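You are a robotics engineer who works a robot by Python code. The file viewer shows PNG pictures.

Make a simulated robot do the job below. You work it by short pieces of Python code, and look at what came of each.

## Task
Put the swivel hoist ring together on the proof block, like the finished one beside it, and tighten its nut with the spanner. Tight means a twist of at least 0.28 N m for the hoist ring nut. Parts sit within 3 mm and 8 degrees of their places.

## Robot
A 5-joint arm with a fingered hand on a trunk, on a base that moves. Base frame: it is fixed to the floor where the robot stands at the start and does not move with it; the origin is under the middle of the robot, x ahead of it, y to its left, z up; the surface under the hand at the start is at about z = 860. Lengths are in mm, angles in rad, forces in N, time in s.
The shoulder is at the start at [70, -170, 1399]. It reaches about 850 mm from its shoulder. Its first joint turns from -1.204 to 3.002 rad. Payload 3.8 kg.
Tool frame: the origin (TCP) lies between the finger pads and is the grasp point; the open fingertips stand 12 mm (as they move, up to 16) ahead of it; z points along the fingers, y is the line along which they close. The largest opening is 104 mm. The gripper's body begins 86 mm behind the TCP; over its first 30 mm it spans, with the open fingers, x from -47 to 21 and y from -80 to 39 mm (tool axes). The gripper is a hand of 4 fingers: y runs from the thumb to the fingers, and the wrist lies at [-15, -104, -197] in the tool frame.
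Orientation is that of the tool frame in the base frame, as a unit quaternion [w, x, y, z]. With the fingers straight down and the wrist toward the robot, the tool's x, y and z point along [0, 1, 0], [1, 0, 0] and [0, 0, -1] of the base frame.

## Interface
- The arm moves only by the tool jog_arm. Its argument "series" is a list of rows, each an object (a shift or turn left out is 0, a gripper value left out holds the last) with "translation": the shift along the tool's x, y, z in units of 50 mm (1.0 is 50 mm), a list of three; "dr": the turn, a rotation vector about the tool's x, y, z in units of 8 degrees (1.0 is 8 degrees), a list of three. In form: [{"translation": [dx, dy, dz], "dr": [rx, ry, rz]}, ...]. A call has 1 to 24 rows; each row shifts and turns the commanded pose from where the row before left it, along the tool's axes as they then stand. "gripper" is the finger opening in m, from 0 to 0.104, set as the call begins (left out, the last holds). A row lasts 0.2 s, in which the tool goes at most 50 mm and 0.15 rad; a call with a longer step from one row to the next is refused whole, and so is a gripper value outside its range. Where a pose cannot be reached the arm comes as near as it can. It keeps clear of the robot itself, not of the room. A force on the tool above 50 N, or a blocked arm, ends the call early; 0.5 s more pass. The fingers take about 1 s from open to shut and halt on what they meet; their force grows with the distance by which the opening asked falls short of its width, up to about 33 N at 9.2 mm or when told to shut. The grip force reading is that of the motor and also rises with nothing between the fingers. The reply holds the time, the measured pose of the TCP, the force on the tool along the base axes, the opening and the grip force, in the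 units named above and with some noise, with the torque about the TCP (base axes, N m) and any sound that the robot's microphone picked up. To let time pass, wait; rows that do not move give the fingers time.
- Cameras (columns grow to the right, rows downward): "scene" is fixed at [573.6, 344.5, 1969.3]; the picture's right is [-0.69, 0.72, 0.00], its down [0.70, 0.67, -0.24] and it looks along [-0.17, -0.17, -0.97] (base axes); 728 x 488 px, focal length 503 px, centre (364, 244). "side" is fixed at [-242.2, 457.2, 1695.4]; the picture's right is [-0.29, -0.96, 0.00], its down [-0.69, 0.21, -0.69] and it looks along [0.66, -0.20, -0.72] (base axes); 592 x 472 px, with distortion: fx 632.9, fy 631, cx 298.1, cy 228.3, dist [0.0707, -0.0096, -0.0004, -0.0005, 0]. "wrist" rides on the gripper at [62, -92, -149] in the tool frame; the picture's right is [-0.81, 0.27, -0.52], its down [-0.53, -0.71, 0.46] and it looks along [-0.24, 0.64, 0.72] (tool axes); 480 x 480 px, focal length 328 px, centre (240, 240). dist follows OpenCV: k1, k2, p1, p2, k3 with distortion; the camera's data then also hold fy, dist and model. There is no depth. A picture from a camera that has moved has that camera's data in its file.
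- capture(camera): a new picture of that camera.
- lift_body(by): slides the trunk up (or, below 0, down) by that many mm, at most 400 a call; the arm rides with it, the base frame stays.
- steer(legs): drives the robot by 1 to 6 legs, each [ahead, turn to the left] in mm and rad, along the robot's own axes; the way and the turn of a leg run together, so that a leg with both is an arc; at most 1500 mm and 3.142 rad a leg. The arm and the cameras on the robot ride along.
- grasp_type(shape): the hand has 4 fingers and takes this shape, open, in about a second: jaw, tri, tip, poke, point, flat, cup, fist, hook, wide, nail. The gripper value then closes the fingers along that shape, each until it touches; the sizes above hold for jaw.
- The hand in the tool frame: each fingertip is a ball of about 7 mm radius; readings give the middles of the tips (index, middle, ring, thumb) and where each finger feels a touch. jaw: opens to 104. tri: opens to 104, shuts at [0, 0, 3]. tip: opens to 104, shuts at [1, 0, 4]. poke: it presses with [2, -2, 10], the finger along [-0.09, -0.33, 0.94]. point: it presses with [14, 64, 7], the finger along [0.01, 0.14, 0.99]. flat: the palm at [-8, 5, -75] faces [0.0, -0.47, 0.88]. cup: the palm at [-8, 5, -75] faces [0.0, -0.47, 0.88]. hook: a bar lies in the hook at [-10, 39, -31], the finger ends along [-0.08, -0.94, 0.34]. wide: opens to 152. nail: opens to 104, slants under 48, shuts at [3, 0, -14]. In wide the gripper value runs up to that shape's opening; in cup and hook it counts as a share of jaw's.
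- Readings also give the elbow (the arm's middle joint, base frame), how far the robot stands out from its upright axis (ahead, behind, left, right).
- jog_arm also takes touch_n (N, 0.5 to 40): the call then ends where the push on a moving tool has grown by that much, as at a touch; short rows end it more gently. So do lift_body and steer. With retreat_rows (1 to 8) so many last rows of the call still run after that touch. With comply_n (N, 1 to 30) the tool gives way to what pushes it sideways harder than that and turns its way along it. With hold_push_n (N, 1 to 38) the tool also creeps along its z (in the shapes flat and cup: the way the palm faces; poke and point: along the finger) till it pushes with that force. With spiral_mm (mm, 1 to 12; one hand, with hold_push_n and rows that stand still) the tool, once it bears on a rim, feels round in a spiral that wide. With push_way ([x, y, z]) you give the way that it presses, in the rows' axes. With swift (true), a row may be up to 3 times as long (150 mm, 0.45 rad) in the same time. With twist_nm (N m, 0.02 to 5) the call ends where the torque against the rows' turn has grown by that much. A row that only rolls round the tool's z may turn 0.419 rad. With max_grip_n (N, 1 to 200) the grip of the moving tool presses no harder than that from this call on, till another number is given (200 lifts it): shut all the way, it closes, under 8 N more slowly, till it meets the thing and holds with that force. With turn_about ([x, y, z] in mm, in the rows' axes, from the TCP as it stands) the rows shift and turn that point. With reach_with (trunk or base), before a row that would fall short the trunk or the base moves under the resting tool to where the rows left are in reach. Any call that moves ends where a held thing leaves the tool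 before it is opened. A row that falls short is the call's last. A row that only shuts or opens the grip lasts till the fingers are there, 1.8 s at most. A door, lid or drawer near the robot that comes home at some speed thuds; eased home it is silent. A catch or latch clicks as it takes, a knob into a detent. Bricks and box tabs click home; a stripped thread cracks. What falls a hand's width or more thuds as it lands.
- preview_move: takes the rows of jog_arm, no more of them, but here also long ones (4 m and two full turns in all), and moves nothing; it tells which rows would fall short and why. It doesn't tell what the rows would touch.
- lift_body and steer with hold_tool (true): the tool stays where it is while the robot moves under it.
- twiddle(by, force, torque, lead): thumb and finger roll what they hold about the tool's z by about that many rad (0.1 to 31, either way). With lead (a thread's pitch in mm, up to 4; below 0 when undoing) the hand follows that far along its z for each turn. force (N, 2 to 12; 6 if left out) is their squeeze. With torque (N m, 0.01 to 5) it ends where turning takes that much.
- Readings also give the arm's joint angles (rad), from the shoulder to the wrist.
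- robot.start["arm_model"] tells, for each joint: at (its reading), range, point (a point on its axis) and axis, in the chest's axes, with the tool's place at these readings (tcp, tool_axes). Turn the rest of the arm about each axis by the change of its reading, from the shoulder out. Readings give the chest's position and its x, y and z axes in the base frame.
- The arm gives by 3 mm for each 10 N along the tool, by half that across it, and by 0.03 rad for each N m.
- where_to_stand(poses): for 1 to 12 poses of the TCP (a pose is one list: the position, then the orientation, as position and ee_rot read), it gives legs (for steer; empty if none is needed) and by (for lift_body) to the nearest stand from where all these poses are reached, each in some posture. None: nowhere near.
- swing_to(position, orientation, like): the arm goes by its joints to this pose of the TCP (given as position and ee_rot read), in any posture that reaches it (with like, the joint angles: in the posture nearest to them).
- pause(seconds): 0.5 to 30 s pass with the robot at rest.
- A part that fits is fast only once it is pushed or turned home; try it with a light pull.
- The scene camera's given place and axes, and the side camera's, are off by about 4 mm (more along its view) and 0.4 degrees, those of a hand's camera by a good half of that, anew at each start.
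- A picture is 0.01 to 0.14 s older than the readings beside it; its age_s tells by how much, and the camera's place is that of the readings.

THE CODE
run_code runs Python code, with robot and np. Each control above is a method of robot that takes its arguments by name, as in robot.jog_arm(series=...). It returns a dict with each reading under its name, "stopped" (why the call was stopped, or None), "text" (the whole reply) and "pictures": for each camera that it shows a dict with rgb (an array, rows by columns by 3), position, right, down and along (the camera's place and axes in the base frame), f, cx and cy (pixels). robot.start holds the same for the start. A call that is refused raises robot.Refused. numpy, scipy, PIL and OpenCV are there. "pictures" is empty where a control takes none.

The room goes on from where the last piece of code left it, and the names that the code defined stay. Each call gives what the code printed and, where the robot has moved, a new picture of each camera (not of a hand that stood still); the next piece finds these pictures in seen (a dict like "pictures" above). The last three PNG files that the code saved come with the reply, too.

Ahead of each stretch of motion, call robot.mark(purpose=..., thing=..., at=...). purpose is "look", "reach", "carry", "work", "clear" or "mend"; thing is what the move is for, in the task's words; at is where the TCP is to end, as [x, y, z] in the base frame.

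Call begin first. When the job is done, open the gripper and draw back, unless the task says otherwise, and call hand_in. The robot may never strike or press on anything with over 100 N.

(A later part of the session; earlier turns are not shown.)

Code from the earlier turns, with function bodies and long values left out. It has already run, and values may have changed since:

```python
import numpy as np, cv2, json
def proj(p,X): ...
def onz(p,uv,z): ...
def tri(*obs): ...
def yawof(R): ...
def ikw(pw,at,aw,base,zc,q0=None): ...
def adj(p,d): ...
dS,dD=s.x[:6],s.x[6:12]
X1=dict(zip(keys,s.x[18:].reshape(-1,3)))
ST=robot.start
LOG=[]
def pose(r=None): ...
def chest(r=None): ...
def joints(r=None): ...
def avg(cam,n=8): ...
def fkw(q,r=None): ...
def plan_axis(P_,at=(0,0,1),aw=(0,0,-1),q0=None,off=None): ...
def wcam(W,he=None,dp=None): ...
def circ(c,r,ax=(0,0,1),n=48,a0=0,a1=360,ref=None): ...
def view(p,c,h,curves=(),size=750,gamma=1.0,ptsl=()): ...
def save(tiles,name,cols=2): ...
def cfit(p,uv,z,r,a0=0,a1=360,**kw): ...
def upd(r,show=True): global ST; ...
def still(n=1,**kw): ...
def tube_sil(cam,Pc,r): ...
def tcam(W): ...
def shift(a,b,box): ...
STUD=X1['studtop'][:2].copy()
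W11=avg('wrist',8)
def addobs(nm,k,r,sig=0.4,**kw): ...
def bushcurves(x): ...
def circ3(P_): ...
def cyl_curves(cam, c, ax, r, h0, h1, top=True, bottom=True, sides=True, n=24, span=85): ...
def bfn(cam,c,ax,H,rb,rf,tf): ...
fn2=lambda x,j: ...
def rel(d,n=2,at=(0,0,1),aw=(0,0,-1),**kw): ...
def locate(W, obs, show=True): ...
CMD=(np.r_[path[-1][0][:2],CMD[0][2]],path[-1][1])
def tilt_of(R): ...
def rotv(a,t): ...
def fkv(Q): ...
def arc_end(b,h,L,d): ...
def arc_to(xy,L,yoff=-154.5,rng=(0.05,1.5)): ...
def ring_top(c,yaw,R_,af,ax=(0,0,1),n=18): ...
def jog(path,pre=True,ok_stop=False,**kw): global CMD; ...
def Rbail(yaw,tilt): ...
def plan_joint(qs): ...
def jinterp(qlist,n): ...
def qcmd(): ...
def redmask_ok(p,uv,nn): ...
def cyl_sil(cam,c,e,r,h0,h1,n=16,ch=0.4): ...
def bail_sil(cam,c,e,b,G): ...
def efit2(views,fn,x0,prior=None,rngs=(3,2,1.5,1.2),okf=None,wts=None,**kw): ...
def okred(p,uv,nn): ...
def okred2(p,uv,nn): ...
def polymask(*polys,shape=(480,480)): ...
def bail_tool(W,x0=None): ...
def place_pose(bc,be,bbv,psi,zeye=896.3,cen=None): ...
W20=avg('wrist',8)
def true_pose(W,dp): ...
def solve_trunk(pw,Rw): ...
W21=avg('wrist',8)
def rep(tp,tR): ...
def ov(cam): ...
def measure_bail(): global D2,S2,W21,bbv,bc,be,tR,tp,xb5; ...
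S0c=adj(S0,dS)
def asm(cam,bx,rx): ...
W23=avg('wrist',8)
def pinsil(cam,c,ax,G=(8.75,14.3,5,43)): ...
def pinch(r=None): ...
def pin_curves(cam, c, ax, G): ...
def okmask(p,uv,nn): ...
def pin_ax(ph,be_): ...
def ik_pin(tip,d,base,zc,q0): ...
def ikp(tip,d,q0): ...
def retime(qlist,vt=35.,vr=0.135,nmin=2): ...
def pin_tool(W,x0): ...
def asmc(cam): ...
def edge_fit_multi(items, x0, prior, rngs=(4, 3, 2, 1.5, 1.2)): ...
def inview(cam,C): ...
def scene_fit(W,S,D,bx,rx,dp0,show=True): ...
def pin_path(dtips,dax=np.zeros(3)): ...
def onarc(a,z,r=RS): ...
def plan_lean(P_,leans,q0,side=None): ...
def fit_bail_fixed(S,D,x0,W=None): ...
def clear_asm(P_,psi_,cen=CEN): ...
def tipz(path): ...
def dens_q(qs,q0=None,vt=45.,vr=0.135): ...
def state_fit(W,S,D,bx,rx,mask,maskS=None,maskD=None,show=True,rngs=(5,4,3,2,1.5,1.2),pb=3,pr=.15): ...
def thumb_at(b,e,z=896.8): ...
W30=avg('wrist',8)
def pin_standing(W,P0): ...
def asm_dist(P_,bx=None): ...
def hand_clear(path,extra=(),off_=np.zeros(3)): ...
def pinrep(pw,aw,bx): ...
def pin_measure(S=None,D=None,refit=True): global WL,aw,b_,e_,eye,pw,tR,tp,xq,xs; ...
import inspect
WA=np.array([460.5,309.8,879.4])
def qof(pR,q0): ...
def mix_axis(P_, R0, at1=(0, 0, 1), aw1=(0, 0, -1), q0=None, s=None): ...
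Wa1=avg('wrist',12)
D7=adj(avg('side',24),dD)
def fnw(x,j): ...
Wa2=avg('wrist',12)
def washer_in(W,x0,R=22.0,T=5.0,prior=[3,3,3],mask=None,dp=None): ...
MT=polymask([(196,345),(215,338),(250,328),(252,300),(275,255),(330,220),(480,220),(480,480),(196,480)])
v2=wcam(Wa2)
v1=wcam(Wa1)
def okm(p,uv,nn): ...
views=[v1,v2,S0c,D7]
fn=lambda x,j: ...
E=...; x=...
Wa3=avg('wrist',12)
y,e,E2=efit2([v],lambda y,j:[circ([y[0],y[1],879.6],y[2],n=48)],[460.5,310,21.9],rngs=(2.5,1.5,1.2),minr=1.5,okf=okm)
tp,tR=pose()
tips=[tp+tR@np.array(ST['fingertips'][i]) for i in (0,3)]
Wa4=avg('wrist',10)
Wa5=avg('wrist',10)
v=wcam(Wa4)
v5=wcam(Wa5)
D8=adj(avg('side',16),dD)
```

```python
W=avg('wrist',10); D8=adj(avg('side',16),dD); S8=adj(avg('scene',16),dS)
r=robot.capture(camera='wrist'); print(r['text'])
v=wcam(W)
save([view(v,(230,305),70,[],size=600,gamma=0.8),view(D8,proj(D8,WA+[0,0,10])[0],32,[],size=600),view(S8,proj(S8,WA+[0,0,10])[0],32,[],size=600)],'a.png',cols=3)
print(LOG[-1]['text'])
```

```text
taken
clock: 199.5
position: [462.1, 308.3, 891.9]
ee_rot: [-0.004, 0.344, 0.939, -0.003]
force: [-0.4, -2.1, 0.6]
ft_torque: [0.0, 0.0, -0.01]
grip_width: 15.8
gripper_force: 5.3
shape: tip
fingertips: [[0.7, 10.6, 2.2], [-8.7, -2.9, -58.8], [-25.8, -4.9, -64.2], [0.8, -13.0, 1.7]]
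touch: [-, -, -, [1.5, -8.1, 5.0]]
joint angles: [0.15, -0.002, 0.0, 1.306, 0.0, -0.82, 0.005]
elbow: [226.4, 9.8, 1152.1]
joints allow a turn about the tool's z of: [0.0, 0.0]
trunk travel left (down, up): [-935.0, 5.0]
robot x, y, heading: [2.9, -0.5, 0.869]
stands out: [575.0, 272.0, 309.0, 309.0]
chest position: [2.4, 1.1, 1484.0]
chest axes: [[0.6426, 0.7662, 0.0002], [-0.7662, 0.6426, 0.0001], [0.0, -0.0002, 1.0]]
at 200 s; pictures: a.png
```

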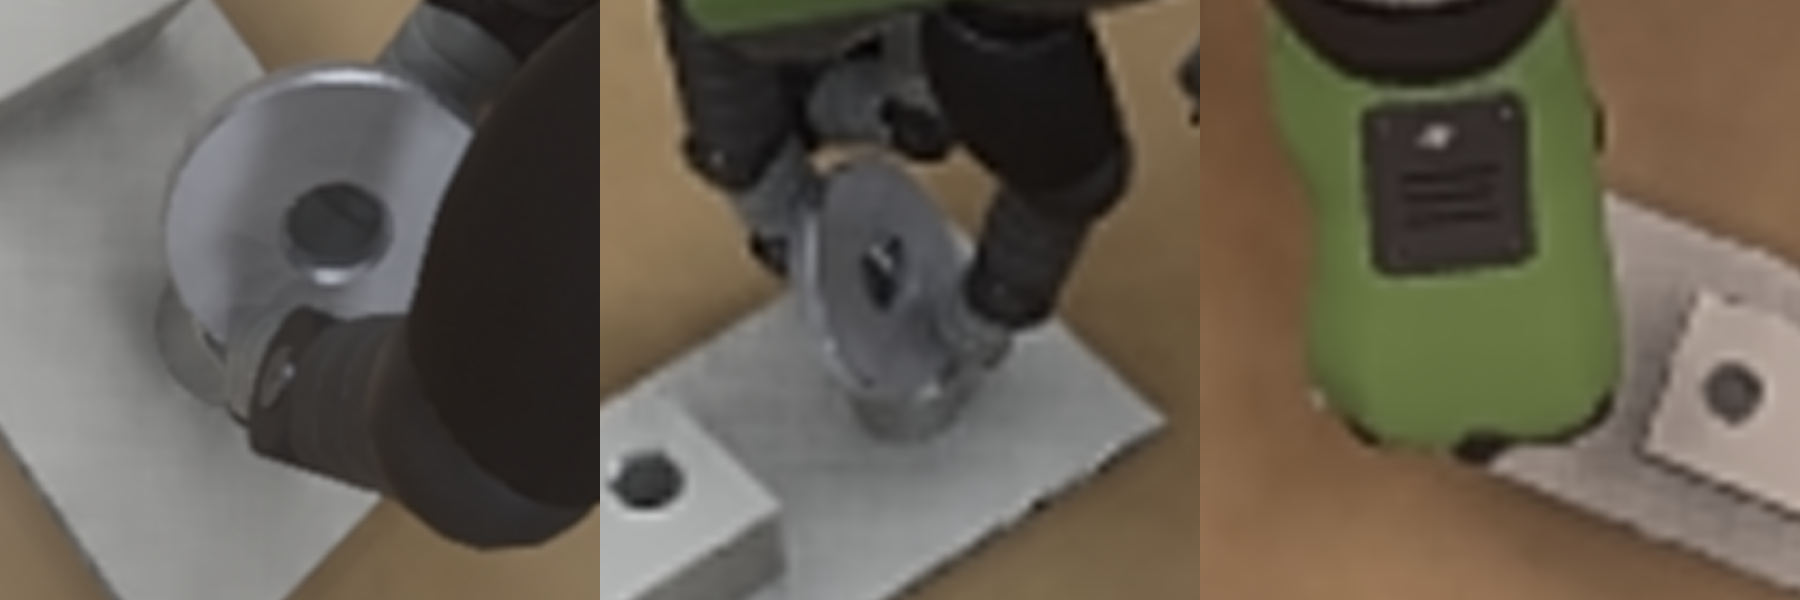

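```python
last=None
for l in LOG:
    t=l.get('touch')
    if t and l.get('gripper_force',0)>3:
        key=(l['shape'],round(l['grip_width']/3))
        if key!=last:
            print(round(l['clock'],1),l['shape'],l['grip_width'],l['gripper_force'],[(l['fingertips'][i],t[i]) for i in range(4) if t[i] is not None and t[i]!='-'])
        last=key
Wb0=W
t=tcam(Wb0); t['mask']=polymask([(214,312),(226,303),(253,303),(256,290),(270,264),(255,245),(300,200),(480,200),(480,480),(214,480)])
def wax(a,b): 
    v=np.array([np.sin(b),np.cos(b)*np.sin(a),np.cos(b)*np.cos(a)]); return v
def wcurves(cam,c,ax,T=5,R=22):
    return cyl_sil(cam,c,ax,R,0,T,n=28,ch=0.4)[:2]+[circ(c,6.6,ax,n=20)]
fn=lambda x,j:wcurves(t,np.array(x[:3]),wax(x[3],x[4]))
c0=onz if False else None
u=np.array([238.,287.]); dirv=t['along']+t['right']*(u[0]-240)/t['f']+t['down']*(u[1]-240)/t['f']; 
for s in (165,170,175): print(t['position']+s*dirv)
x0=np.r_[t['position']+168*dirv,0.98,0.1]
x,e,E=efit2([t],fn,x0,prior=[5,5,5,.3,.3],okf=okmask,rngs=(5,3,2,1.2),minr=1.5); print(x,e,wax(*x[3:]))
tp,tR=pose()
save([view(t,(230,295),60,fn(x,0),size=700,gamma=0.8,ptsl=E[0]),view(D8,proj(D8,WA+[0,0,10])[0],32,wcurves(D8,tp+tR@x[:3],tR@wax(*x[3:])),size=700)],'a.png',cols=2)
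```

```text
10.6 tri 19.8 10.3 [([8.4, 13.9, 4.7], [5.7, 9.1, 4.2]), ([-8.5, 14.7, 3.4], [-7.1, 11.1, 3.2]), ([0.6, -19.0, 3.4], [0.2, -12.9, 3.4])]
21.7 tri 18.4 9.4 [([9.3, 14.9, 4.4], [4.7, 10.9, 3.6]), ([-8.6, 15.9, 3.3], [-6.0, 11.7, 4.5]), ([-0.2, -18.0, 3.8], [0.7, -12.9, 2.7])]
42.1 tri 47.8 11.2 [([8.8, 30.1, 3.7], [8.2, 25.4, 4.5]), ([-9.2, 29.9, 3.7], [-8.5, 24.6, 4.3]), ([0.2, -33.7, 2.8], [-0.4, -29.1, 3.3])]
74.4 tri 80.9 13.0 [([8.9, 46.5, 3.9], [8.5, 41.8, 1.9]), ([-8.6, 47.1, 3.9], [-8.6, 41.4, 2.1]), ([-0.1, -51.0, 3.1], [0.1, -43.7, -0.1])]
77.7 tri 78.8 21.2 [([9.2, 45.5, 4.0], [9.2, 42.4, 2.2]), ([-8.6, 45.7, 4.1], [-8.0, 42.7, 1.5]), ([0.2, -48.3, 3.1], [-0.1, -44.1, 1.1])]
79.3 tri 81.2 13.3 [([9.2, 45.5, 4.0], [8.9, 42.2, 3.2]), ([-8.7, 45.9, 3.4], [-7.8, 41.3, 1.8]), ([1.2, -48.3, 1.6], [1.5, -44.3, 1.3])]
84.6 tri 87.3 13.0 [([8.8, 50.6, 5.6], [9.4, 43.4, -1.5]), ([-9.3, 47.3, 4.1], [-9.2, 42.2, 3.3]), ([1.2, -47.5, 2.5], [1.2, -43.1, 0.8])]
107.6 tip 16.2 8.7 [([1.1, 13.8, 3.4], [1.2, 10.5, 3.5]), ([-0.2, -14.1, 3.0], [0.1, -8.4, 2.4])]
127.2 tip 0.0 9.7 [([1.7, 0.4, 3.4], [4.2, 3.3, 2.9]), ([-8.8, -3.9, -47.2], [-14.5, 39.1, -31.2]), ([-24.9, -7.2, -56.9], [-34.5, 26.4, -31.3])]
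175.2 tip 11.4 8.9 [([0.0, 12.9, 3.4], [1.6, 9.3, 3.4]), ([-0.2, -13.8, 2.4], [0.7, -8.9, 2.3])]
198.4 tip 30.8 7.8 [([1.6, 17.2, 2.8], [-0.1, 25.9, -23.8]), ([-9.6, -1.9, -52.6], [-6.6, 22.3, -24.5]), ([0.6, -18.7, 1.8], [0.7, -14.8, -4.0])]
199.5 tip 15.8 5.3 [([0.8, -13.0, 1.7], [1.5, -8.1, 5.0])]
[  9.46  -4.57 -17.49]
[  7.88  -1.88 -13.52]
[ 6.31  0.82 -9.55]
[  6.45  -2.18 -12.51   0.82   0.04] 0.4052940128404918 [0.04 0.73 0.68]
at 200 s; pictures: a.png
```

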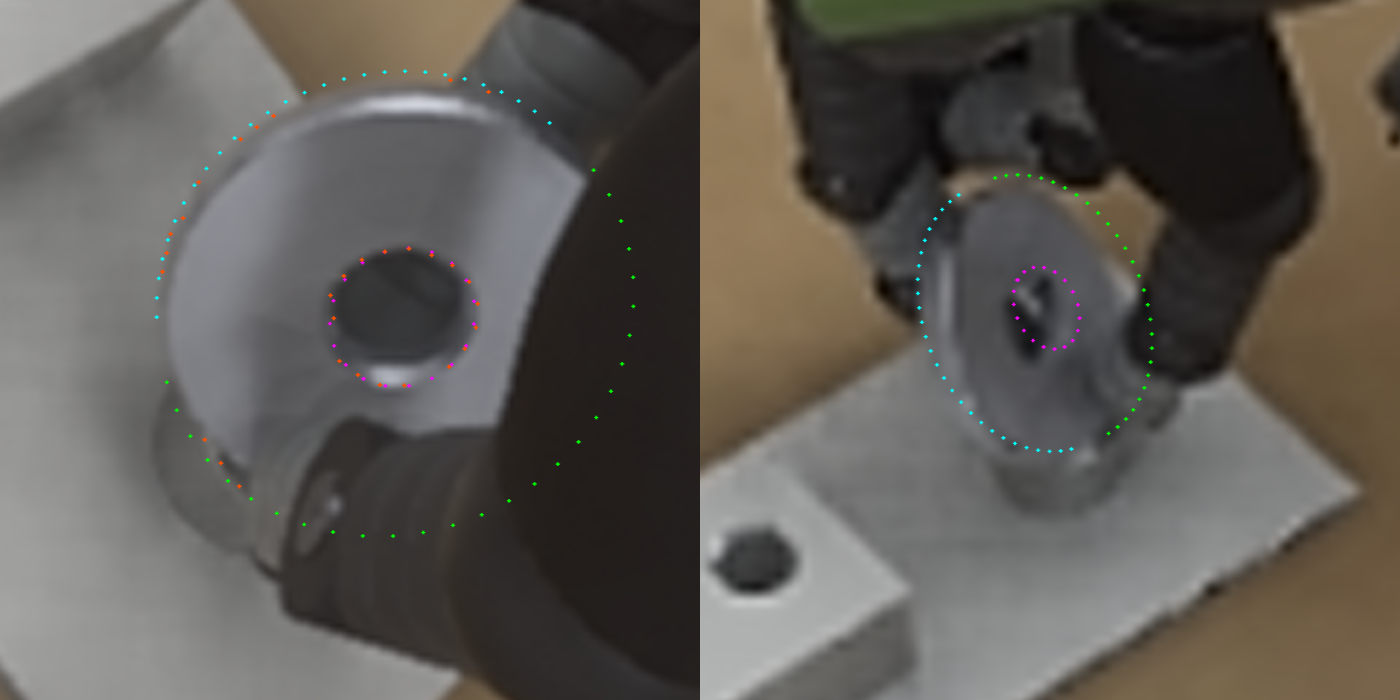

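```python
Wb1=avg('wrist',16); print(shift(Wb0,Wb1,(205,255,255,300)), shift(Wa5,Wb1,(205,255,255,300)))
vw=wcam(Wb1); vw['mask']=t['mask']; tp,tR=pose()
# hole centre by triangulation
uS=proj(D8,WA+[0,0,10])[0]+(np.array([1040-700,315])/700*64-32); uW=np.array([230,295])+(np.array([403,317])/700*120-60)
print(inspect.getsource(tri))
Ph=tri([vw,D8],[uW,uS]); print(Ph)
```

```text
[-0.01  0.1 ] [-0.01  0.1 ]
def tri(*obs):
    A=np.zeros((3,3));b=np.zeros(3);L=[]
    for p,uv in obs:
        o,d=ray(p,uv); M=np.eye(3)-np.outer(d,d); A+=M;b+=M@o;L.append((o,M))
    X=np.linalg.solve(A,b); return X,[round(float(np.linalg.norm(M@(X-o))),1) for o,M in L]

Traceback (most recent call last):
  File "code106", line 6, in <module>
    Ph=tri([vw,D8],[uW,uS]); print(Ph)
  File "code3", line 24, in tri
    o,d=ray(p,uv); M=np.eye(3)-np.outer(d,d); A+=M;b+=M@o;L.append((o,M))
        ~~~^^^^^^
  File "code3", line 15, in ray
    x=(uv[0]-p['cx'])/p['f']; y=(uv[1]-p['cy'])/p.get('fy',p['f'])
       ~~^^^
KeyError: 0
at 200 s; pictures: none, as the robot has not moved
```

```python
Ph,er=tri((vw,uW),(D8,uS)); print(Ph,er,tR.T@(Ph-tp))
views=[vw,D8]
def fn(x,j): 
    return wcurves(views[j],tp+tR@np.array(x[:3]),tR@wax(x[3],x[4]),T=x[5],R=x[6])
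x0=np.r_[tR.T@(Ph-tp),1.0,0.1,4.5,22]
x,e,E=efit2(views,fn,x0,prior=[3,3,3,.3,.3,.5,.3],okf=okm,rngs=(3,2,1.5,1.2),minr=1.5); print(x,e,wax(*x[3:5]),np.degrees(np.arccos(wax(*x[3:5])[2])))
xw=x
save([view(vw,(230,295),60,fn(x,0),size=700,gamma=0.8,ptsl=E[0]),view(D8,proj(D8,WA+[0,0,10])[0],32,fn(x,1),size=700,ptsl=E[1])],'a.png',cols=2)
```

```text
[457.99 311.62 901.21] [0.3, 0.3] [ 5.33 -0.2  -9.28]
[ 4.58  1.08 -8.41  0.95  0.   -0.71 22.26] 0.6163995695446466 [0.   0.81 0.58] 54.22462246372086
at 200 s; pictures: a.png
```

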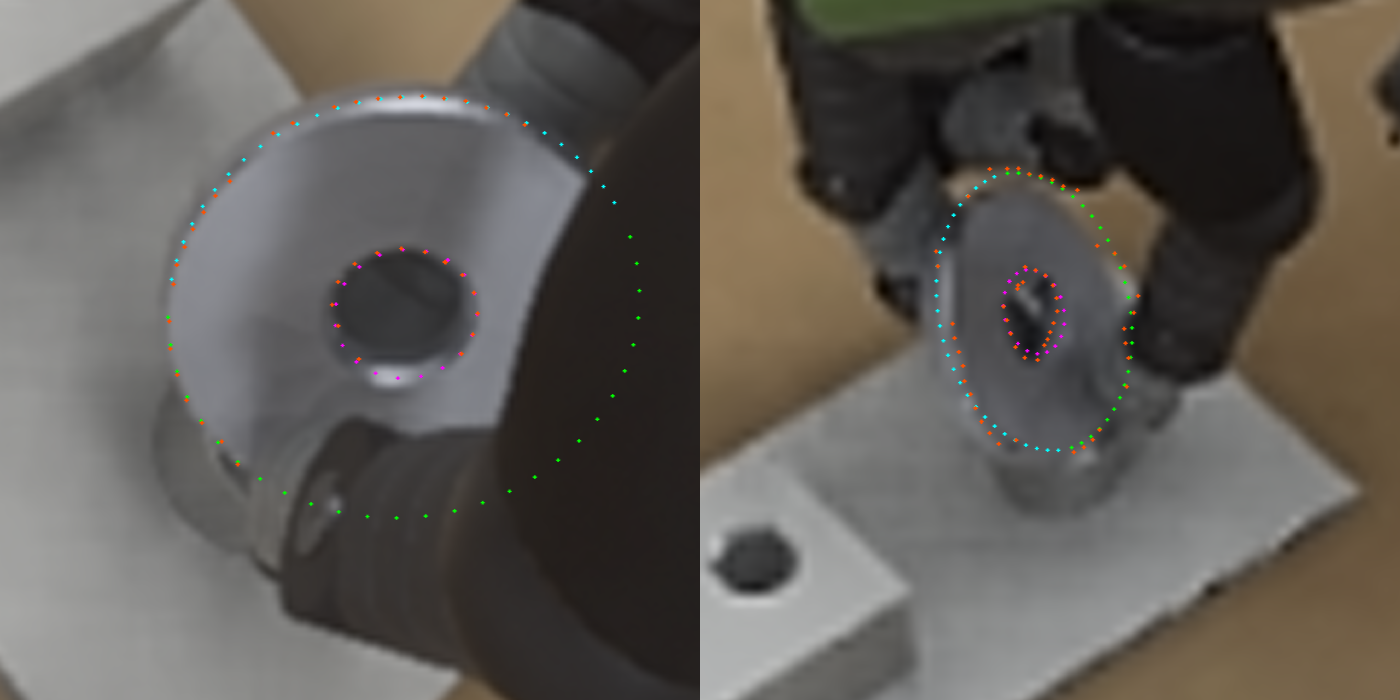

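```python
r=upd(robot.pause(seconds=1.0)); print(r['text'])
Wb2=avg('wrist',12); print(shift(Wb1,Wb2,(205,255,255,300)))
D8=adj(avg('side',32),dD); S8=adj(avg('scene',8),dS)
tp,tR=pose(); tips=[tp+tR@np.array(ST['fingertips'][i]) for i in (0,3)]
ped=[circ([460.3,310,875],10,n=24),circ([460.3,310,862],10,n=24),circ([460.3,310,881.5],5,n=16)]
v=wcam(Wb2)
save([view(v,(230,305),60,ped,size=800,gamma=0.8),view(D8,proj(D8,WA+[0,0,10])[0],26,ped+[circ(t_,7,t_-D8['position'],n=20) for t_ in tips],size=800)],'a.png',cols=2)
```

```text
clock: 200.5 | position: [460.8, 307.9, 892.7] | force: [-1.8, -2.0, 2.1] | mean force: [-1.46, -1.98, 1.31] | ft_torque: [0.0, 0.04, 0.04] | grip_width: 10.1 | gripper_force: 4.3 | fingertips: [[1.4, 7.1, 3.2], [-8.6, -3.3, -54.7], [-24.5, -5.4, -61.6], [0.0, -13.1, 3.1]] | touch: [[0.4, 2.9, 4.7], -, -, [0.9, -8.0, 5.7]] | joint angles: [0.15, -0.002, 0.0, 1.307, 0.0, -0.82, 0.007]
clock: 200.5
position: [460.8, 307.9, 892.7]
ee_rot: [-0.004, 0.344, 0.939, -0.003]
force: [-1.8, -2.0, 2.1]
mean force: [-1.46, -1.98, 1.31]
ft_torque: [0.0, 0.04, 0.04]
grip_width: 10.1
gripper_force: 4.3
shape: tip
fingertips: [[1.4, 7.1, 3.2], [-8.6, -3.3, -54.7], [-24.5, -5.4, -61.6], [0.0, -13.1, 3.1]]
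touch: [[0.4, 2.9, 4.7], -, -, [0.9, -8.0, 5.7]]
joint angles: [0.15, -0.002, 0.0, 1.307, 0.0, -0.82, 0.007]
elbow: [226.4, 9.8, 1152.1]
trunk travel left (down, up): [-935.0, 5.0]
robot x, y, heading: [2.9, -0.5, 0.869]
stands out: [574.0, 272.0, 309.0, 309.0]
chest position: [1.9, 0.7, 1483.6]
chest axes: [[0.6425, 0.7663, 0.0006], [-0.7663, 0.6425, 0.0], [-0.0004, -0.0005, 1.0]]
[-0.13  3.62]
at 201 s; pictures: scene, wrist, side, a.png
```

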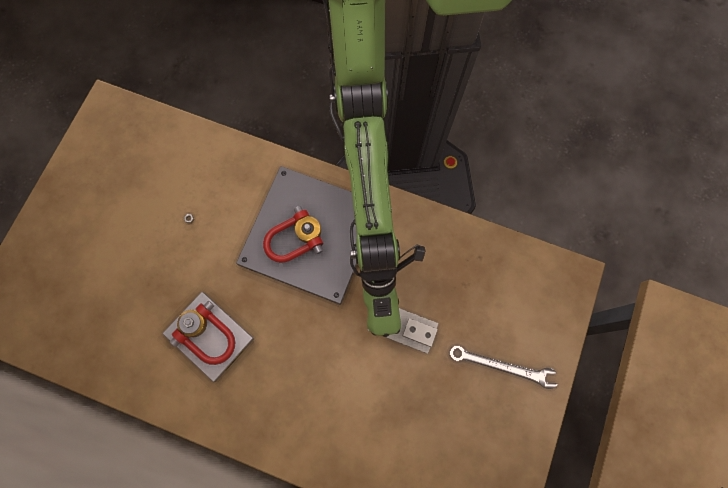

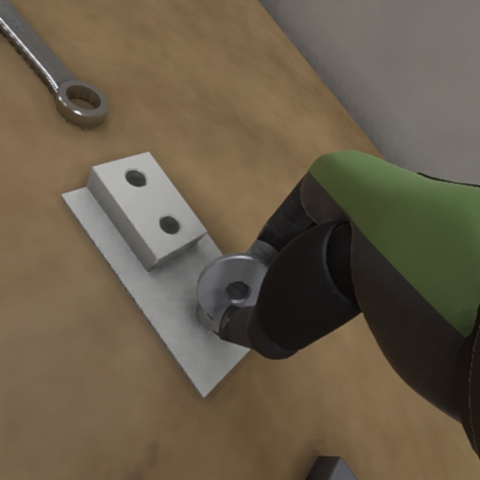

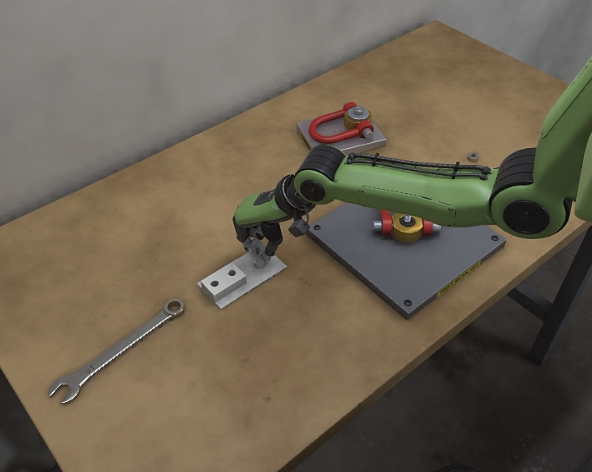

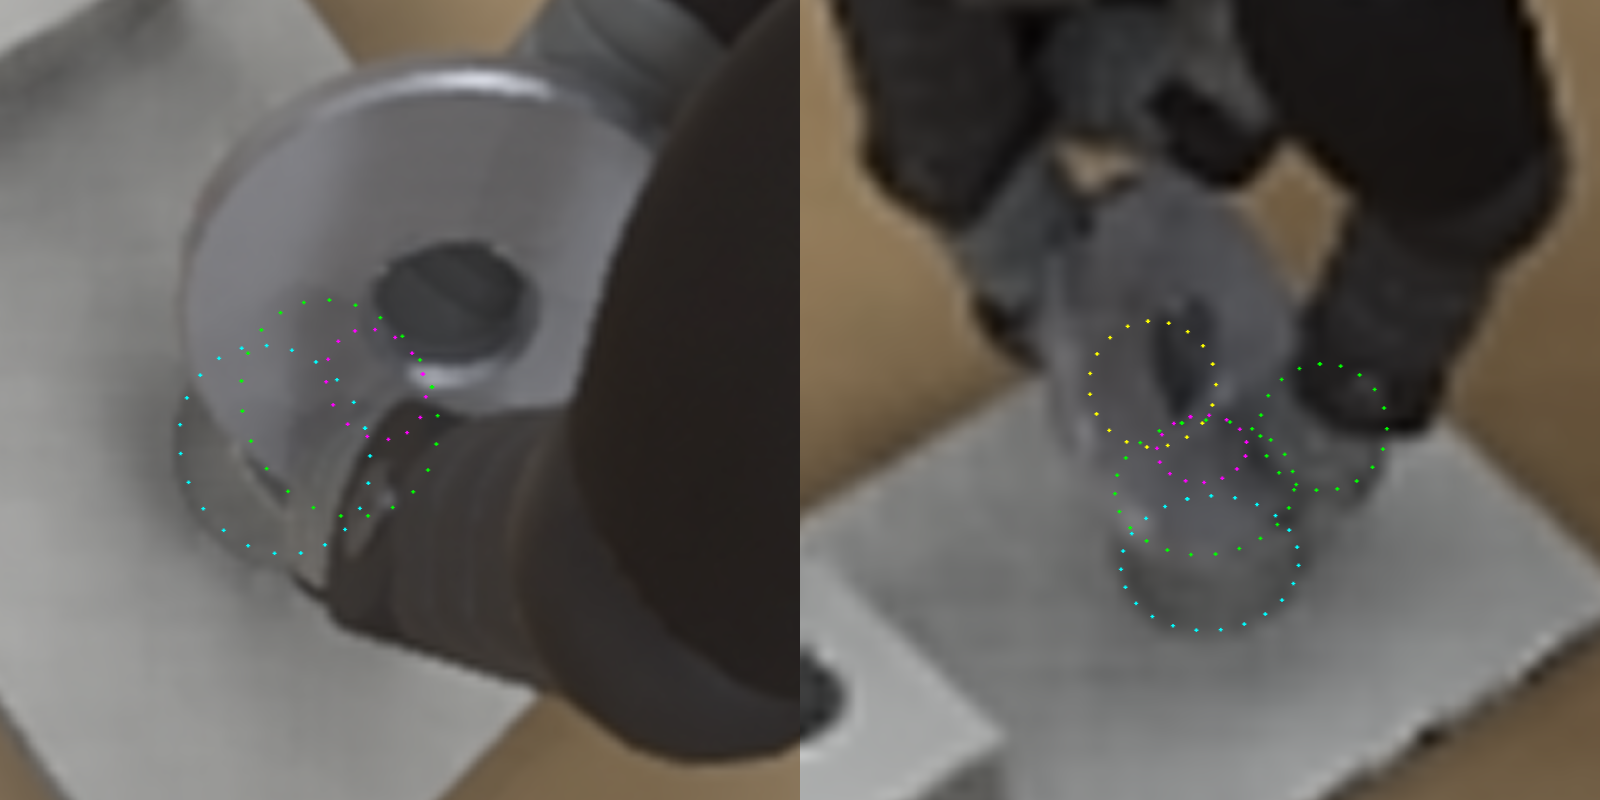

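```python
robot.mark(purpose='mend',thing='washer',at=[457.5,304.5,892.5])
yv=np.r_[pose()[1][:2,1],0]; yv/=np.linalg.norm(yv)
path,qs=plan_axis([CMD[0]-yv*s for s in np.linspace(0.4,3.2,8)])
r=jog(path+[path[-1]]*3); print(r['text'][:400])
Wb3=avg('wrist',12); D8=adj(avg('side',24),dD); v=wcam(Wb3)
save([view(v,(230,305),60,[],size=800,gamma=0.8),view(D8,proj(D8,WA+[0,0,10])[0],26,[],size=800)],'a.png',cols=2)
```

```text
clock: 202.9 | position: [459.8, 307.2, 894.5] | force: [0.2, -0.5, 2.8] | mean force: [0.04, -0.36, 2.57] | ft_torque: [0.0, 0.01, -0.03] | grip_width: 9.1 | gripper_force: 8.3 | fingertips: [[1.9, 6.2, 3.6], [-8.0, -1.2, -58.5], [-24.8, -3.7, -65.6], [0.3, -11.0, 1.6]] | touch: [[1.4, 4.2, 4.9], -, -, [1.2, -6.2, 5.7]] | joint angles: [0.141, -0.002, 0.0, 1.321, 0.0, -0.822, 0.007]
   cmd [457.63 304.86 890.2 ] fk [459.39 308.13 893.74] yaw 49.7
clock: 202.9
position: [459.8, 307.2, 894.5]
ee_rot: [-0.003, 0.345, 0.939, -0.002]
force: [0.2, -0.5, 2.8]
mean force: [0.04, -0.36, 2.57]
ft_torque: [0.0, 0.01, -0.03]
grip_width: 9.1
gripper_force: 8.3
shape: tip
fingertips: [[1.9, 6.2, 3.6], [-8.0, -1.2, -58.5], [-24.8, -3.7, -65.6], [0.3, -11.0, 1.6]]
touch: [[1.4, 4.2, 4.9], -, -, [1.2, -6.2, 5.7]]
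joint angles: [0.141, -0.002, 0.0, 1.321, 0
at 203 s; pictures: scene, wrist, side, a.png
```

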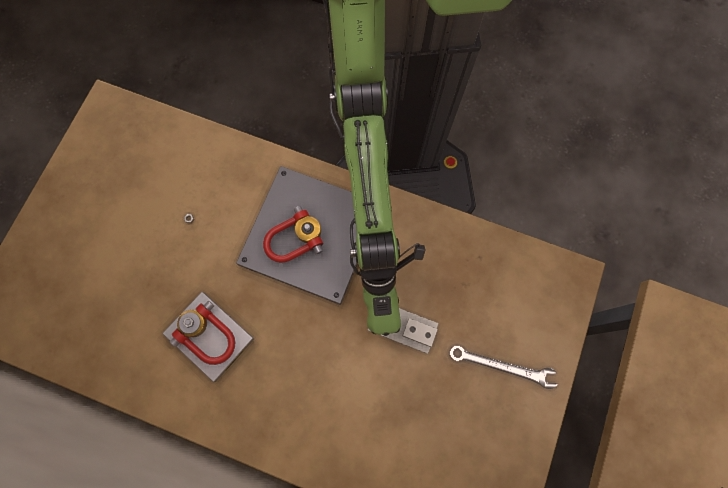

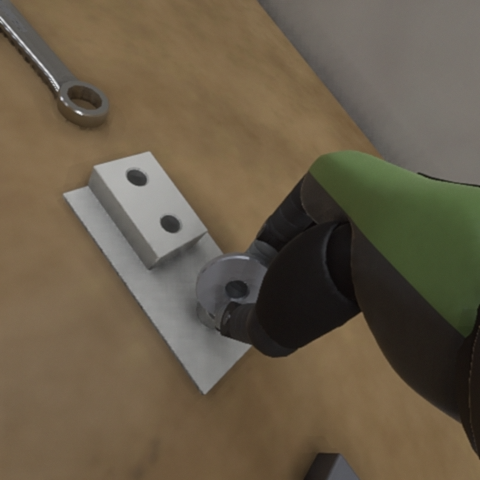

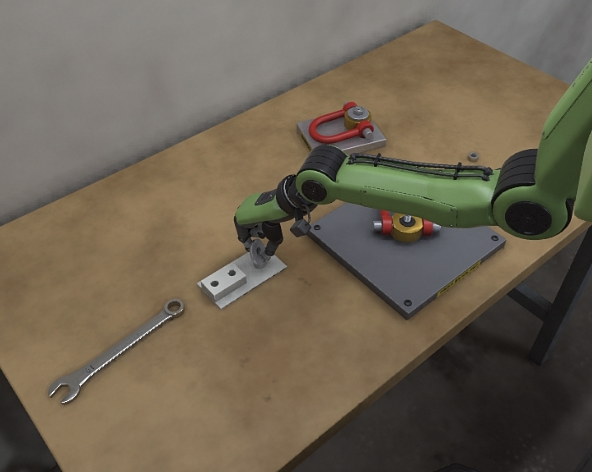

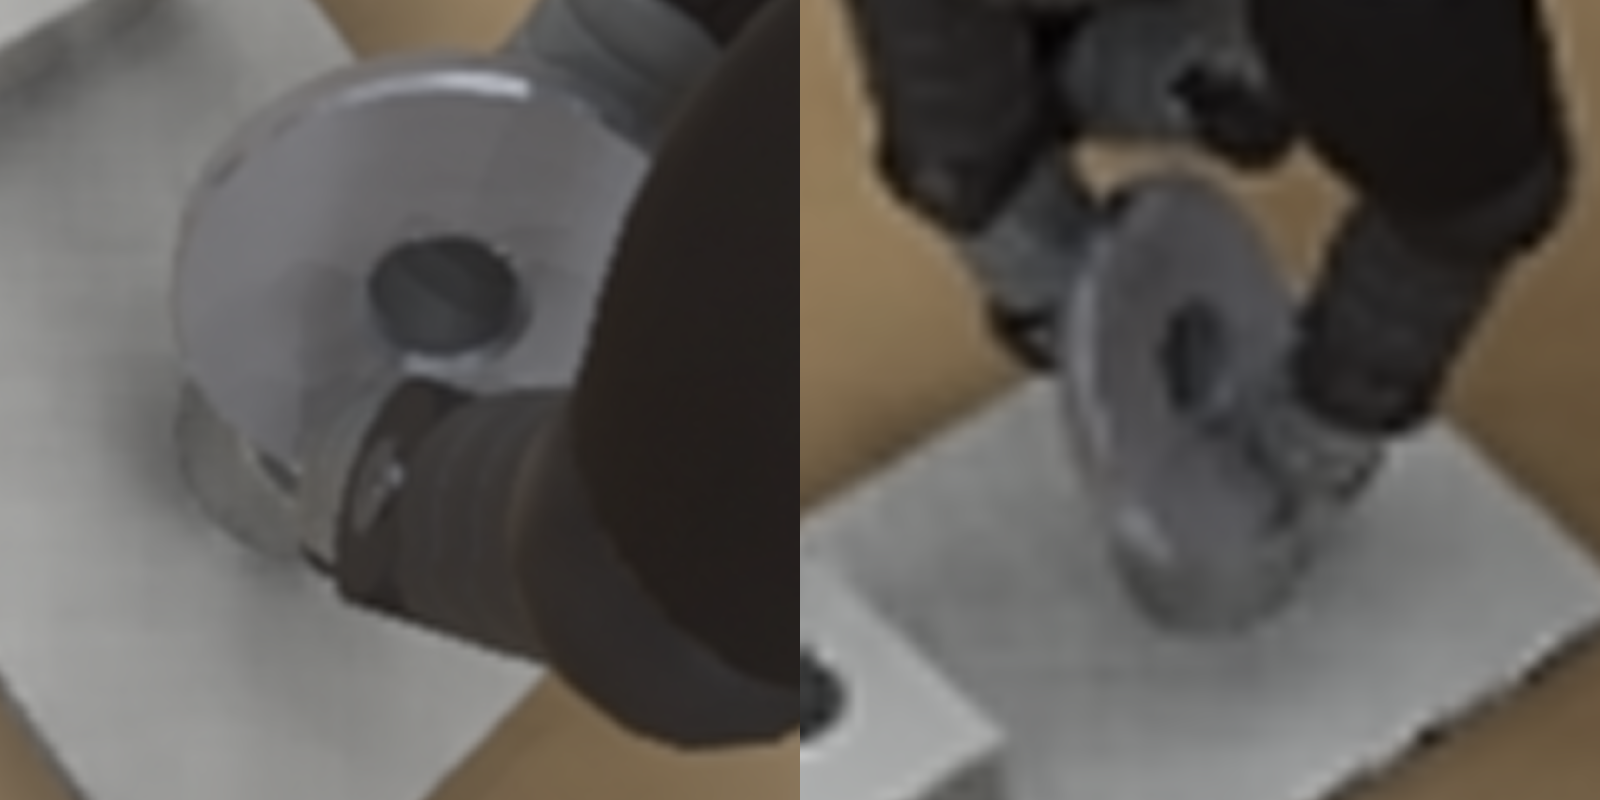

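```python
path,qs=plan_axis([CMD[0]-yv*s+np.array([0,0,min(0.8,s*0.6)]) for s in np.linspace(0.5,4.0,8)])
r=jog(path+[path[-1]]*3)
Wb4=avg('wrist',12); D8=adj(avg('side',24),dD); v=wcam(Wb4)
save([view(v,(230,305),60,[],size=800,gamma=0.8),view(D8,proj(D8,WA+[0,0,10])[0],26,[],size=800)],'a.png',cols=2)
```

```text
clock: 205.5 | position: [458.4, 305.1, 893.8] | force: [2.7, 2.9, 3.1] | mean force: [1.13, 3.25, 3.36] | ft_torque: [0.06, -0.06, 0.01] | grip_width: 8.0 | gripper_force: 8.4 | fingertips: [[1.2, 8.1, 2.3], [-8.0, -1.2, -58.5], [-24.8, -3.7, -65.6], [1.2, -8.6, 2.3]] | touch: [[0.9, 7.0, 8.0], -, -, [0.6, -2.1, 3.1]] | joint angles: [0.127, -0.002, 0.0, 1.342, 0.0, -0.826, 0.007]
   cmd [455.05 301.8  891.  ] fk [457.35 305.43 893.85] yaw 49.8
at 206 s; pictures: scene, wrist, side, a.png
```

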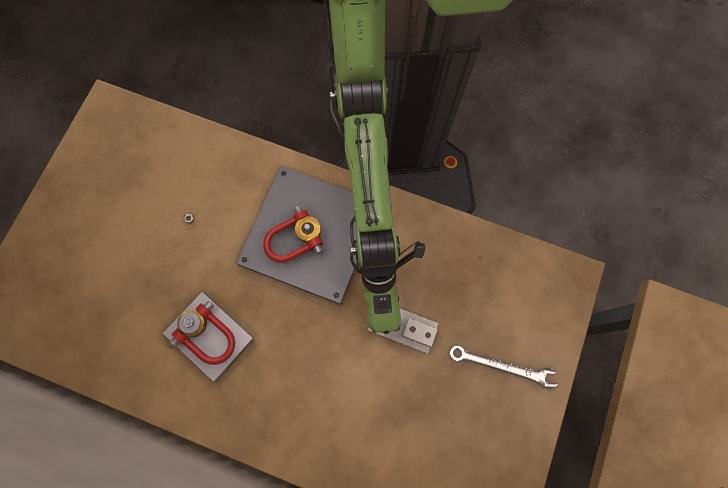

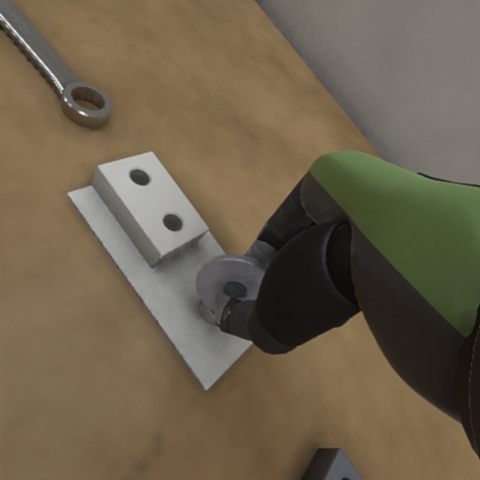

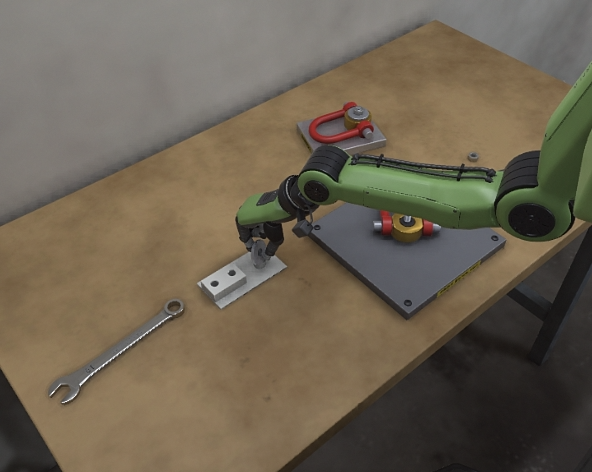

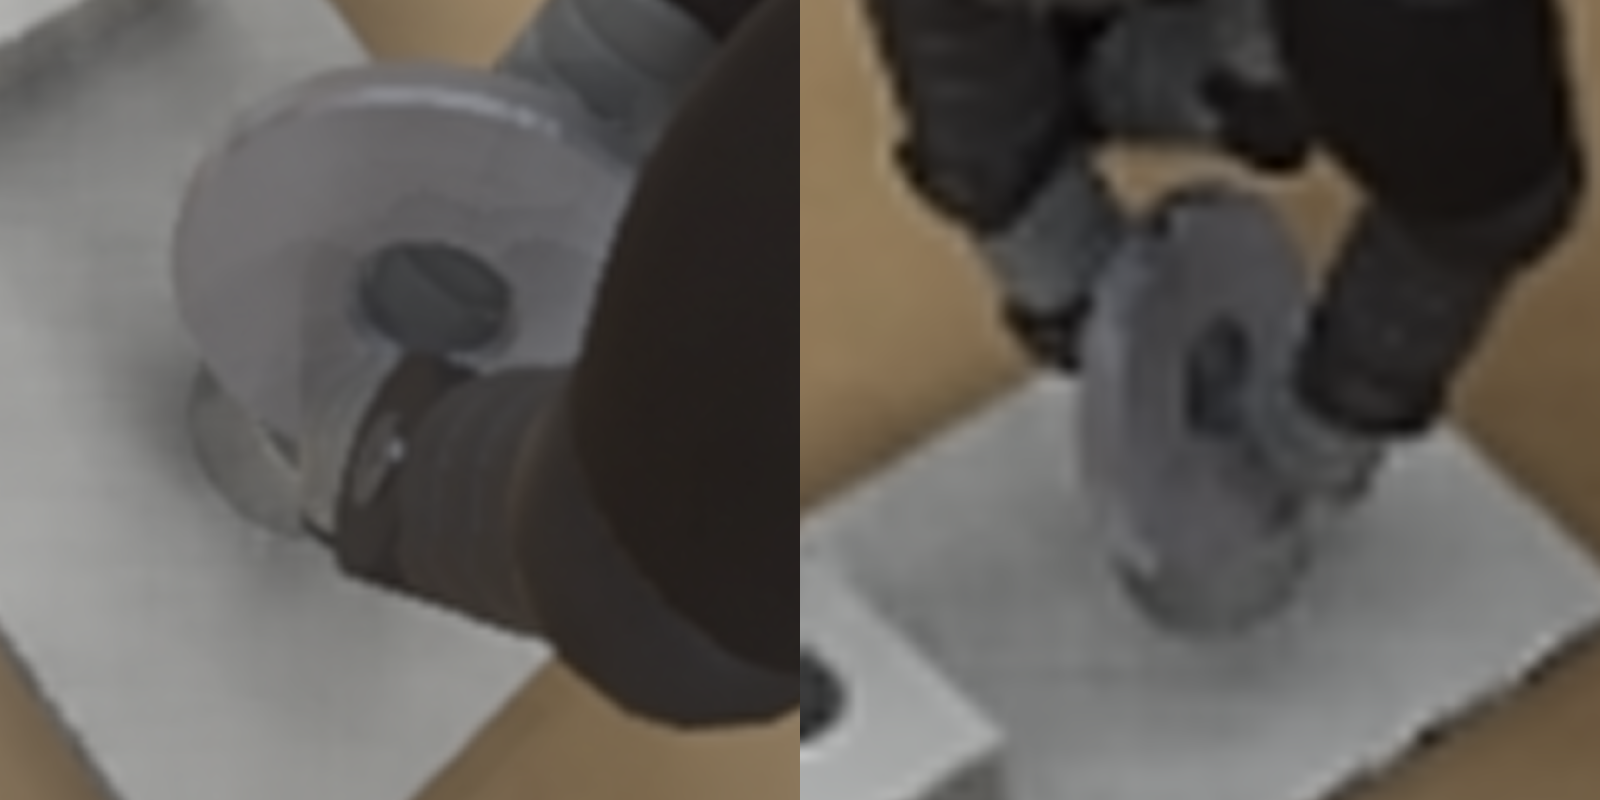

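```python
path,qs=plan_axis([CMD[0]+np.array([0,0,s]) for s in (0.5,1,1.5,2,2.5,3,3,3,3.5,5,7,10,13)])
r=jog(path+[path[-1]]*3)
Wb5=avg('wrist',12); D8=adj(avg('side',24),dD); v=wcam(Wb5)
save([view(v,(230,305),60,[],size=800,gamma=0.8),view(D8,proj(D8,WA+[0,0,18])[0],26,[],size=800)],'a.png',cols=2)
```

```text
clock: 208.8 | position: [457.2, 303.0, 904.2] | force: [0.8, -0.4, -0.8] | mean force: [0.3, 0.19, -0.41] | ft_torque: [0.0, 0.02, 0.03] | grip_width: 6.4 | gripper_force: 7.9 | fingertips: [[1.6, 4.7, 2.5], [-8.0, -1.2, -58.5], [-24.8, -3.7, -65.6], [-0.1, -10.6, 3.3]] | touch: [[1.1, 0.0, 3.2], -, -, [1.1, -4.8, 2.9]] | joint angles: [0.119, -0.002, 0.0, 1.398, 0.0, -0.878, 0.005]
   cmd [455.05 301.8  904.  ] fk [457.08 304.19 906.2 ] yaw 49.8
at 209 s; pictures: scene, wrist, side, a.png
```

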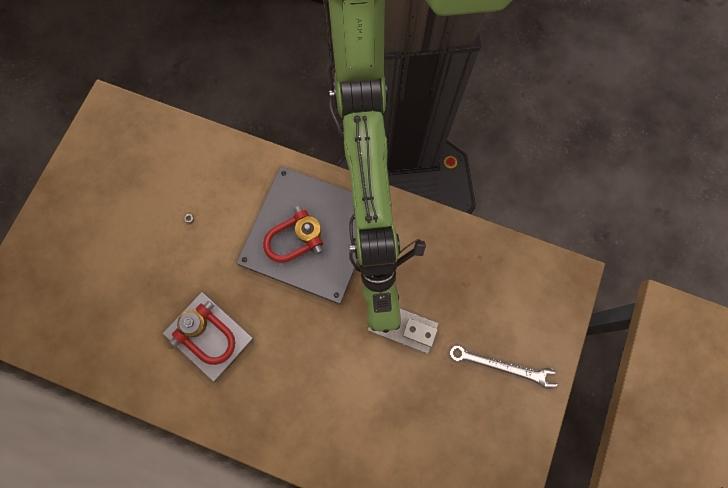

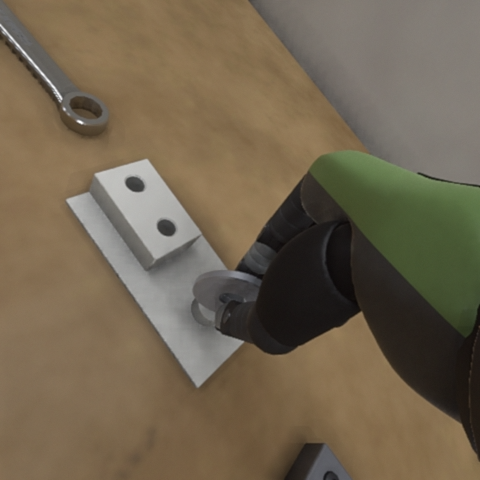

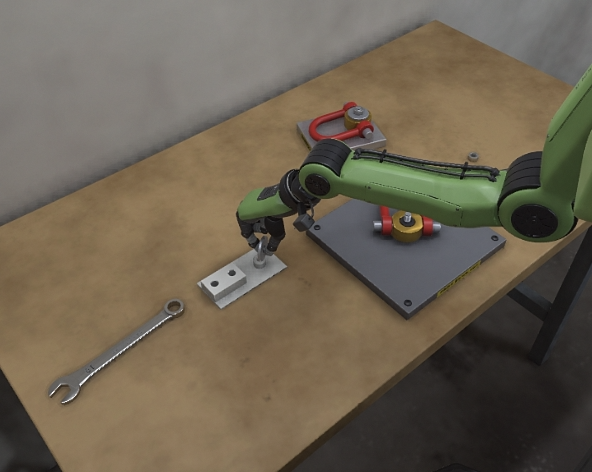

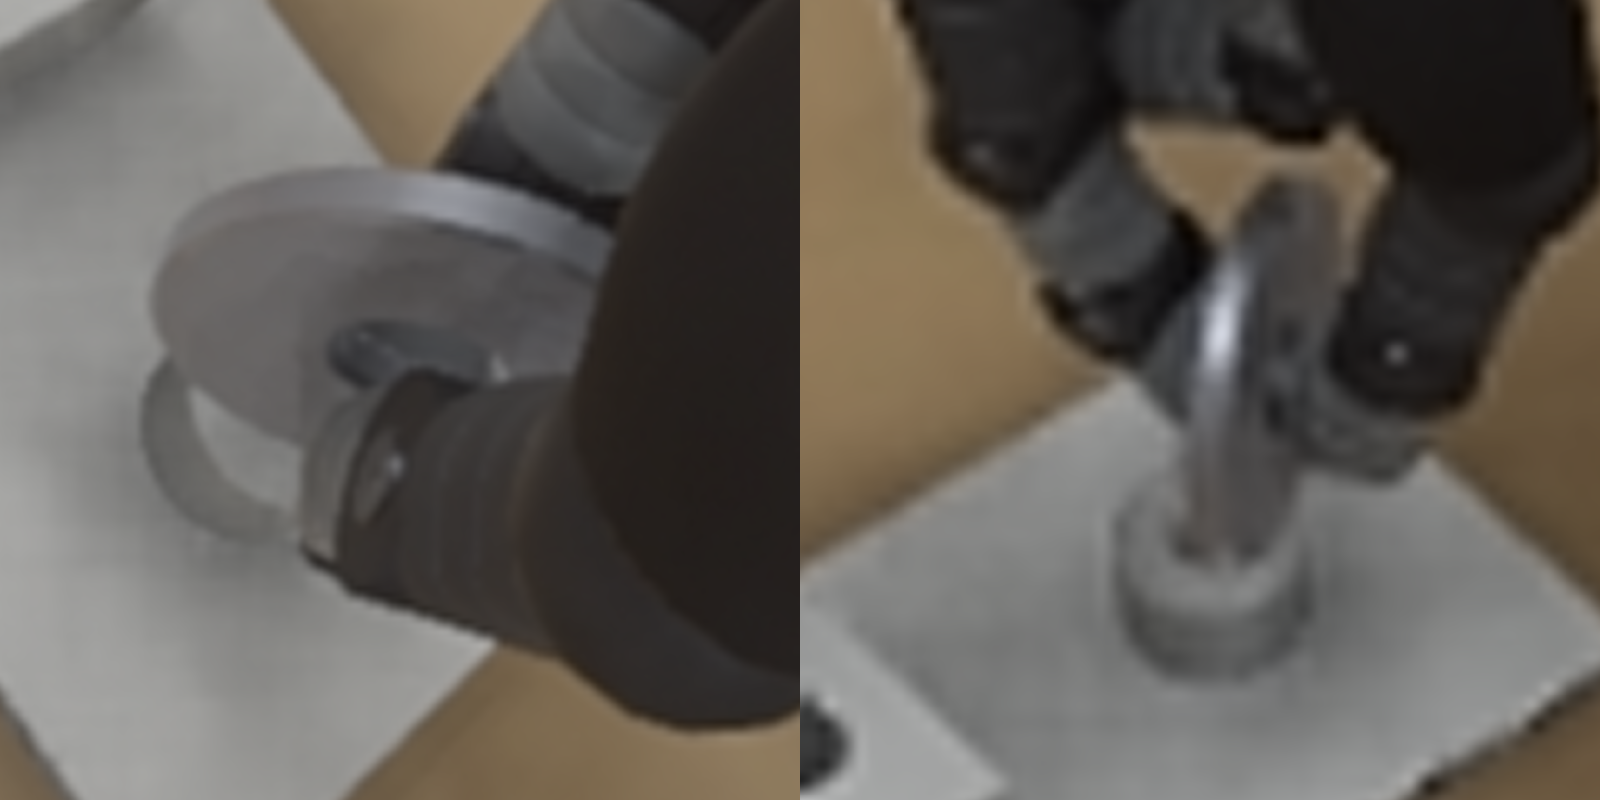

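```python
vw=wcam(Wb5); vw['mask']=polymask([(214,312),(226,301),(256,301),(259,285),(272,264),(300,200),(480,200),(480,480),(214,480)]); tp,tR=pose(); views=[vw,D8]
def fn(x,j): return wcurves(views[j],tp+tR@np.array(x[:3]),tR@wax(x[3],x[4]),T=4,R=22)[:(3 if j==0 else 2)]
x,e,E=efit2(views,fn,[4,-4.8,-6.5,1.57,0.05],prior=[3,1,3,.2,.2],okf=okm,rngs=(4,3,2,1.5,1.2),minr=1.5); print(x,e,wax(*x[3:5])); xw=x
ims=[view(vw,(230,295),60,fn(x,0),size=600,gamma=0.8,ptsl=E[0]),view(D8,proj(D8,WA+[0,0,18])[0],26,fn(x,1),size=600,ptsl=E[1])]
# peg top: bright disc
vs=[wcam(Wa1),wcam(Wa2),wcam(Wa3),wcam(W23),wcam(W21),wcam(W20),wcam(W30),wcam(W11),S0c,D7]; obs=[]
for v in vs:
    u=proj(v,[460.3,310,882.5])[0]
    try:
        uu,xx,ee=cfit(v,u,882.5,4.4,rngs=(3,2,1.5),pol=0); obs.append((v,uu)); print(xx,ee)
        ims.append(view(v,u,16*v['f']/np.linalg.norm(v['position']-WA),[circ([xx[0],xx[1],882.5],xx[2],n=20)],size=600))
    except Exception as ex: print(ex)
print(tri(*obs))
save(ims,'a.png',cols=4)
```

```text
[ 5.41 -4.59 -4.87  1.53  0.13] 0.4173342835217319 [0.13 0.99 0.04]
[458.88 309.8    4.74] 0.26110386338777797
[458.99 310.4    4.81] 0.20229943882938242
[460.74 310.3    4.83] 0.3606810990562709
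[459.78 308.03   4.95] 0.3778668106530063
[460.81 308.56   4.95] 0.3890848099466473
[460.78 308.77   4.67] 0.34074834099460544
[460.16 308.14   4.97] 0.33523581113962636
[461.   309.08   4.86] 0.3403798374833093
[460.55 309.64   7.26] 0.11179046448263523
[458.99 309.89   4.38] 0.09876043875936744
(array([460.66, 309.73, 881.6 ]), [1.2, 1.3, 0.9, 0.5, 0.8, 0.7, 1.4, 0.7, 0.2, 0.7])
at 209 s; pictures: none, as the robot has not moved
```

```python
c,h=chest(); NUT=np.array([605.8,-176.6,869.7])
ub=np.array([np.cos(np.radians(22.85)),np.sin(np.radians(22.85)),0]); vb=np.array([-ub[1],ub[0],0])
SP=np.r_[STUD,879.6]+50*ub+80*vb; print(SP,[ (k,((X1[k]-np.r_[STUD,0])@ub).round(),((X1[k]-np.r_[STUD,0])@vb).round()) for k in ('c1','c2','c3','c4')])
for hd in (22,27,32,36):
    for nm,p in (('spot',SP+[0,0,5]),('stud',np.r_[STUD,920]),('nut',NUT+[0,0,-5]),('nut up',NUT+[0,0,70])):
        for zc in (1484,1440):
            q,e,R,pts=ikw(p,(0,0,1),(0,0,-1),(c[0],c[1],np.radians(hd)),zc,np.array([0,0.2,1.3,-0.8,0]))
            print(hd,nm,zc,q,round(e,1),'yaw %.0f'%np.degrees(yawof(R)))
```

```text
[454.84 141.54 879.6 ] [('c1', np.float64(-124.0), np.float64(-123.0)), ('c2', np.float64(-123.0), np.float64(123.0)), ('c3', np.float64(124.0), np.float64(124.0)), ('c4', np.float64(124.0), np.float64(-123.0))]
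22 spot 1484 [ 0.   -0.21  1.42 -0.8  -0.36] 0.0 yaw 39
22 spot 1440 [-0.02 -0.23  1.59 -0.97 -0.39] 0.0 yaw 40
22 stud 1484 [-0.19 -0.08  1.76 -0.93 -0.13] 0.0 yaw 27
22 stud 1440 [-0.19 -0.09  1.92 -1.09 -0.15] 0.0 yaw 28
22 nut 1484 [ 0.13  0.37  1.1  -0.7   0.63] 0.0 yaw -11
22 nut 1440 [ 0.08  0.4   1.32 -0.89  0.7 ] 0.0 yaw -14
22 nut up 1484 [ 0.07  0.43  1.44 -1.02  0.75] 0.0 yaw -17
22 nut up 1440 [ 0.07  0.46  1.59 -1.2   0.82] 0.0 yaw -21
27 spot 1484 [-0.03 -0.14  1.47 -0.81 -0.24] 0.0 yaw 38
27 spot 1440 [-0.05 -0.16  1.65 -0.97 -0.26] 0.0 yaw 39
27 stud 1484 [-0.23  0.    1.8  -0.93  0.01] 0.0 yaw 27
27 stud 1440 [-0.23  0.    1.95 -1.08  0.01] 0.0 yaw 27
27 nut 1484 [ 0.05  0.44  1.15 -0.72  0.79] 0.0 yaw -13
27 nut 1440 [ 0.    0.48  1.36 -0.92  0.89] 0.0 yaw -17
27 nut up 1484 [-0.01  0.51  1.48 -1.06  0.96] 0.0 yaw -21
27 nut up 1440 [-0.    0.55  1.62 -1.26  1.05] 0.0 yaw -28
32 spot 1484 [-0.07 -0.07  1.52 -0.81 -0.11] 0.0 yaw 37
32 spot 1440 [-0.08 -0.07  1.7  -0.97 -0.12] 0.0 yaw 37
32 stud 1484 [-0.27  0.09  1.83 -0.92  0.15] 0.0 yaw 27
32 stud 1440 [-0.28  0.1   1.99 -1.07  0.16] 0.0 yaw 26
32 nut 1484 [-0.04  0.52  1.19 -0.73  0.96] 0.0 yaw -16
32 nut 1440 [-0.08  0.56  1.39 -0.96  1.09] 0.0 yaw -22
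32 nut up 1484 [-0.09  0.59  1.5  -1.12  1.19] 0.0 yaw -28
32 nut up 1440 [-0.05  0.62  1.63 -1.38  1.33] 0.0 yaw -39
36 spot 1484 [-0.1  -0.01  1.56 -0.81 -0.01] 0.0 yaw 36
36 spot 1440 [-0.12 -0.01  1.73 -0.97 -0.01] 0.0 yaw 36
36 stud 1484 [-0.32  0.16  1.86 -0.91  0.26] 0.0 yaw 27
36 stud 1440 [-0.32  0.19  2.02 -1.06  0.29] 0.0 yaw 26
36 nut 1484 [-0.11  0.57  1.21 -0.75  1.1 ] 0.0 yaw -18
36 nut 1440 [-0.14  0.62  1.4  -1.01  1.27] 0.0 yaw -27
36 nut up 1484 [-0.12  0.64  1.5  -1.23  1.41] 0.0 yaw -37
36 nut up 1440 [-0.02  0.64  1.56 -1.6   1.65] 0.0 yaw -59
at 209 s; pictures: none, as the robot has not moved
```

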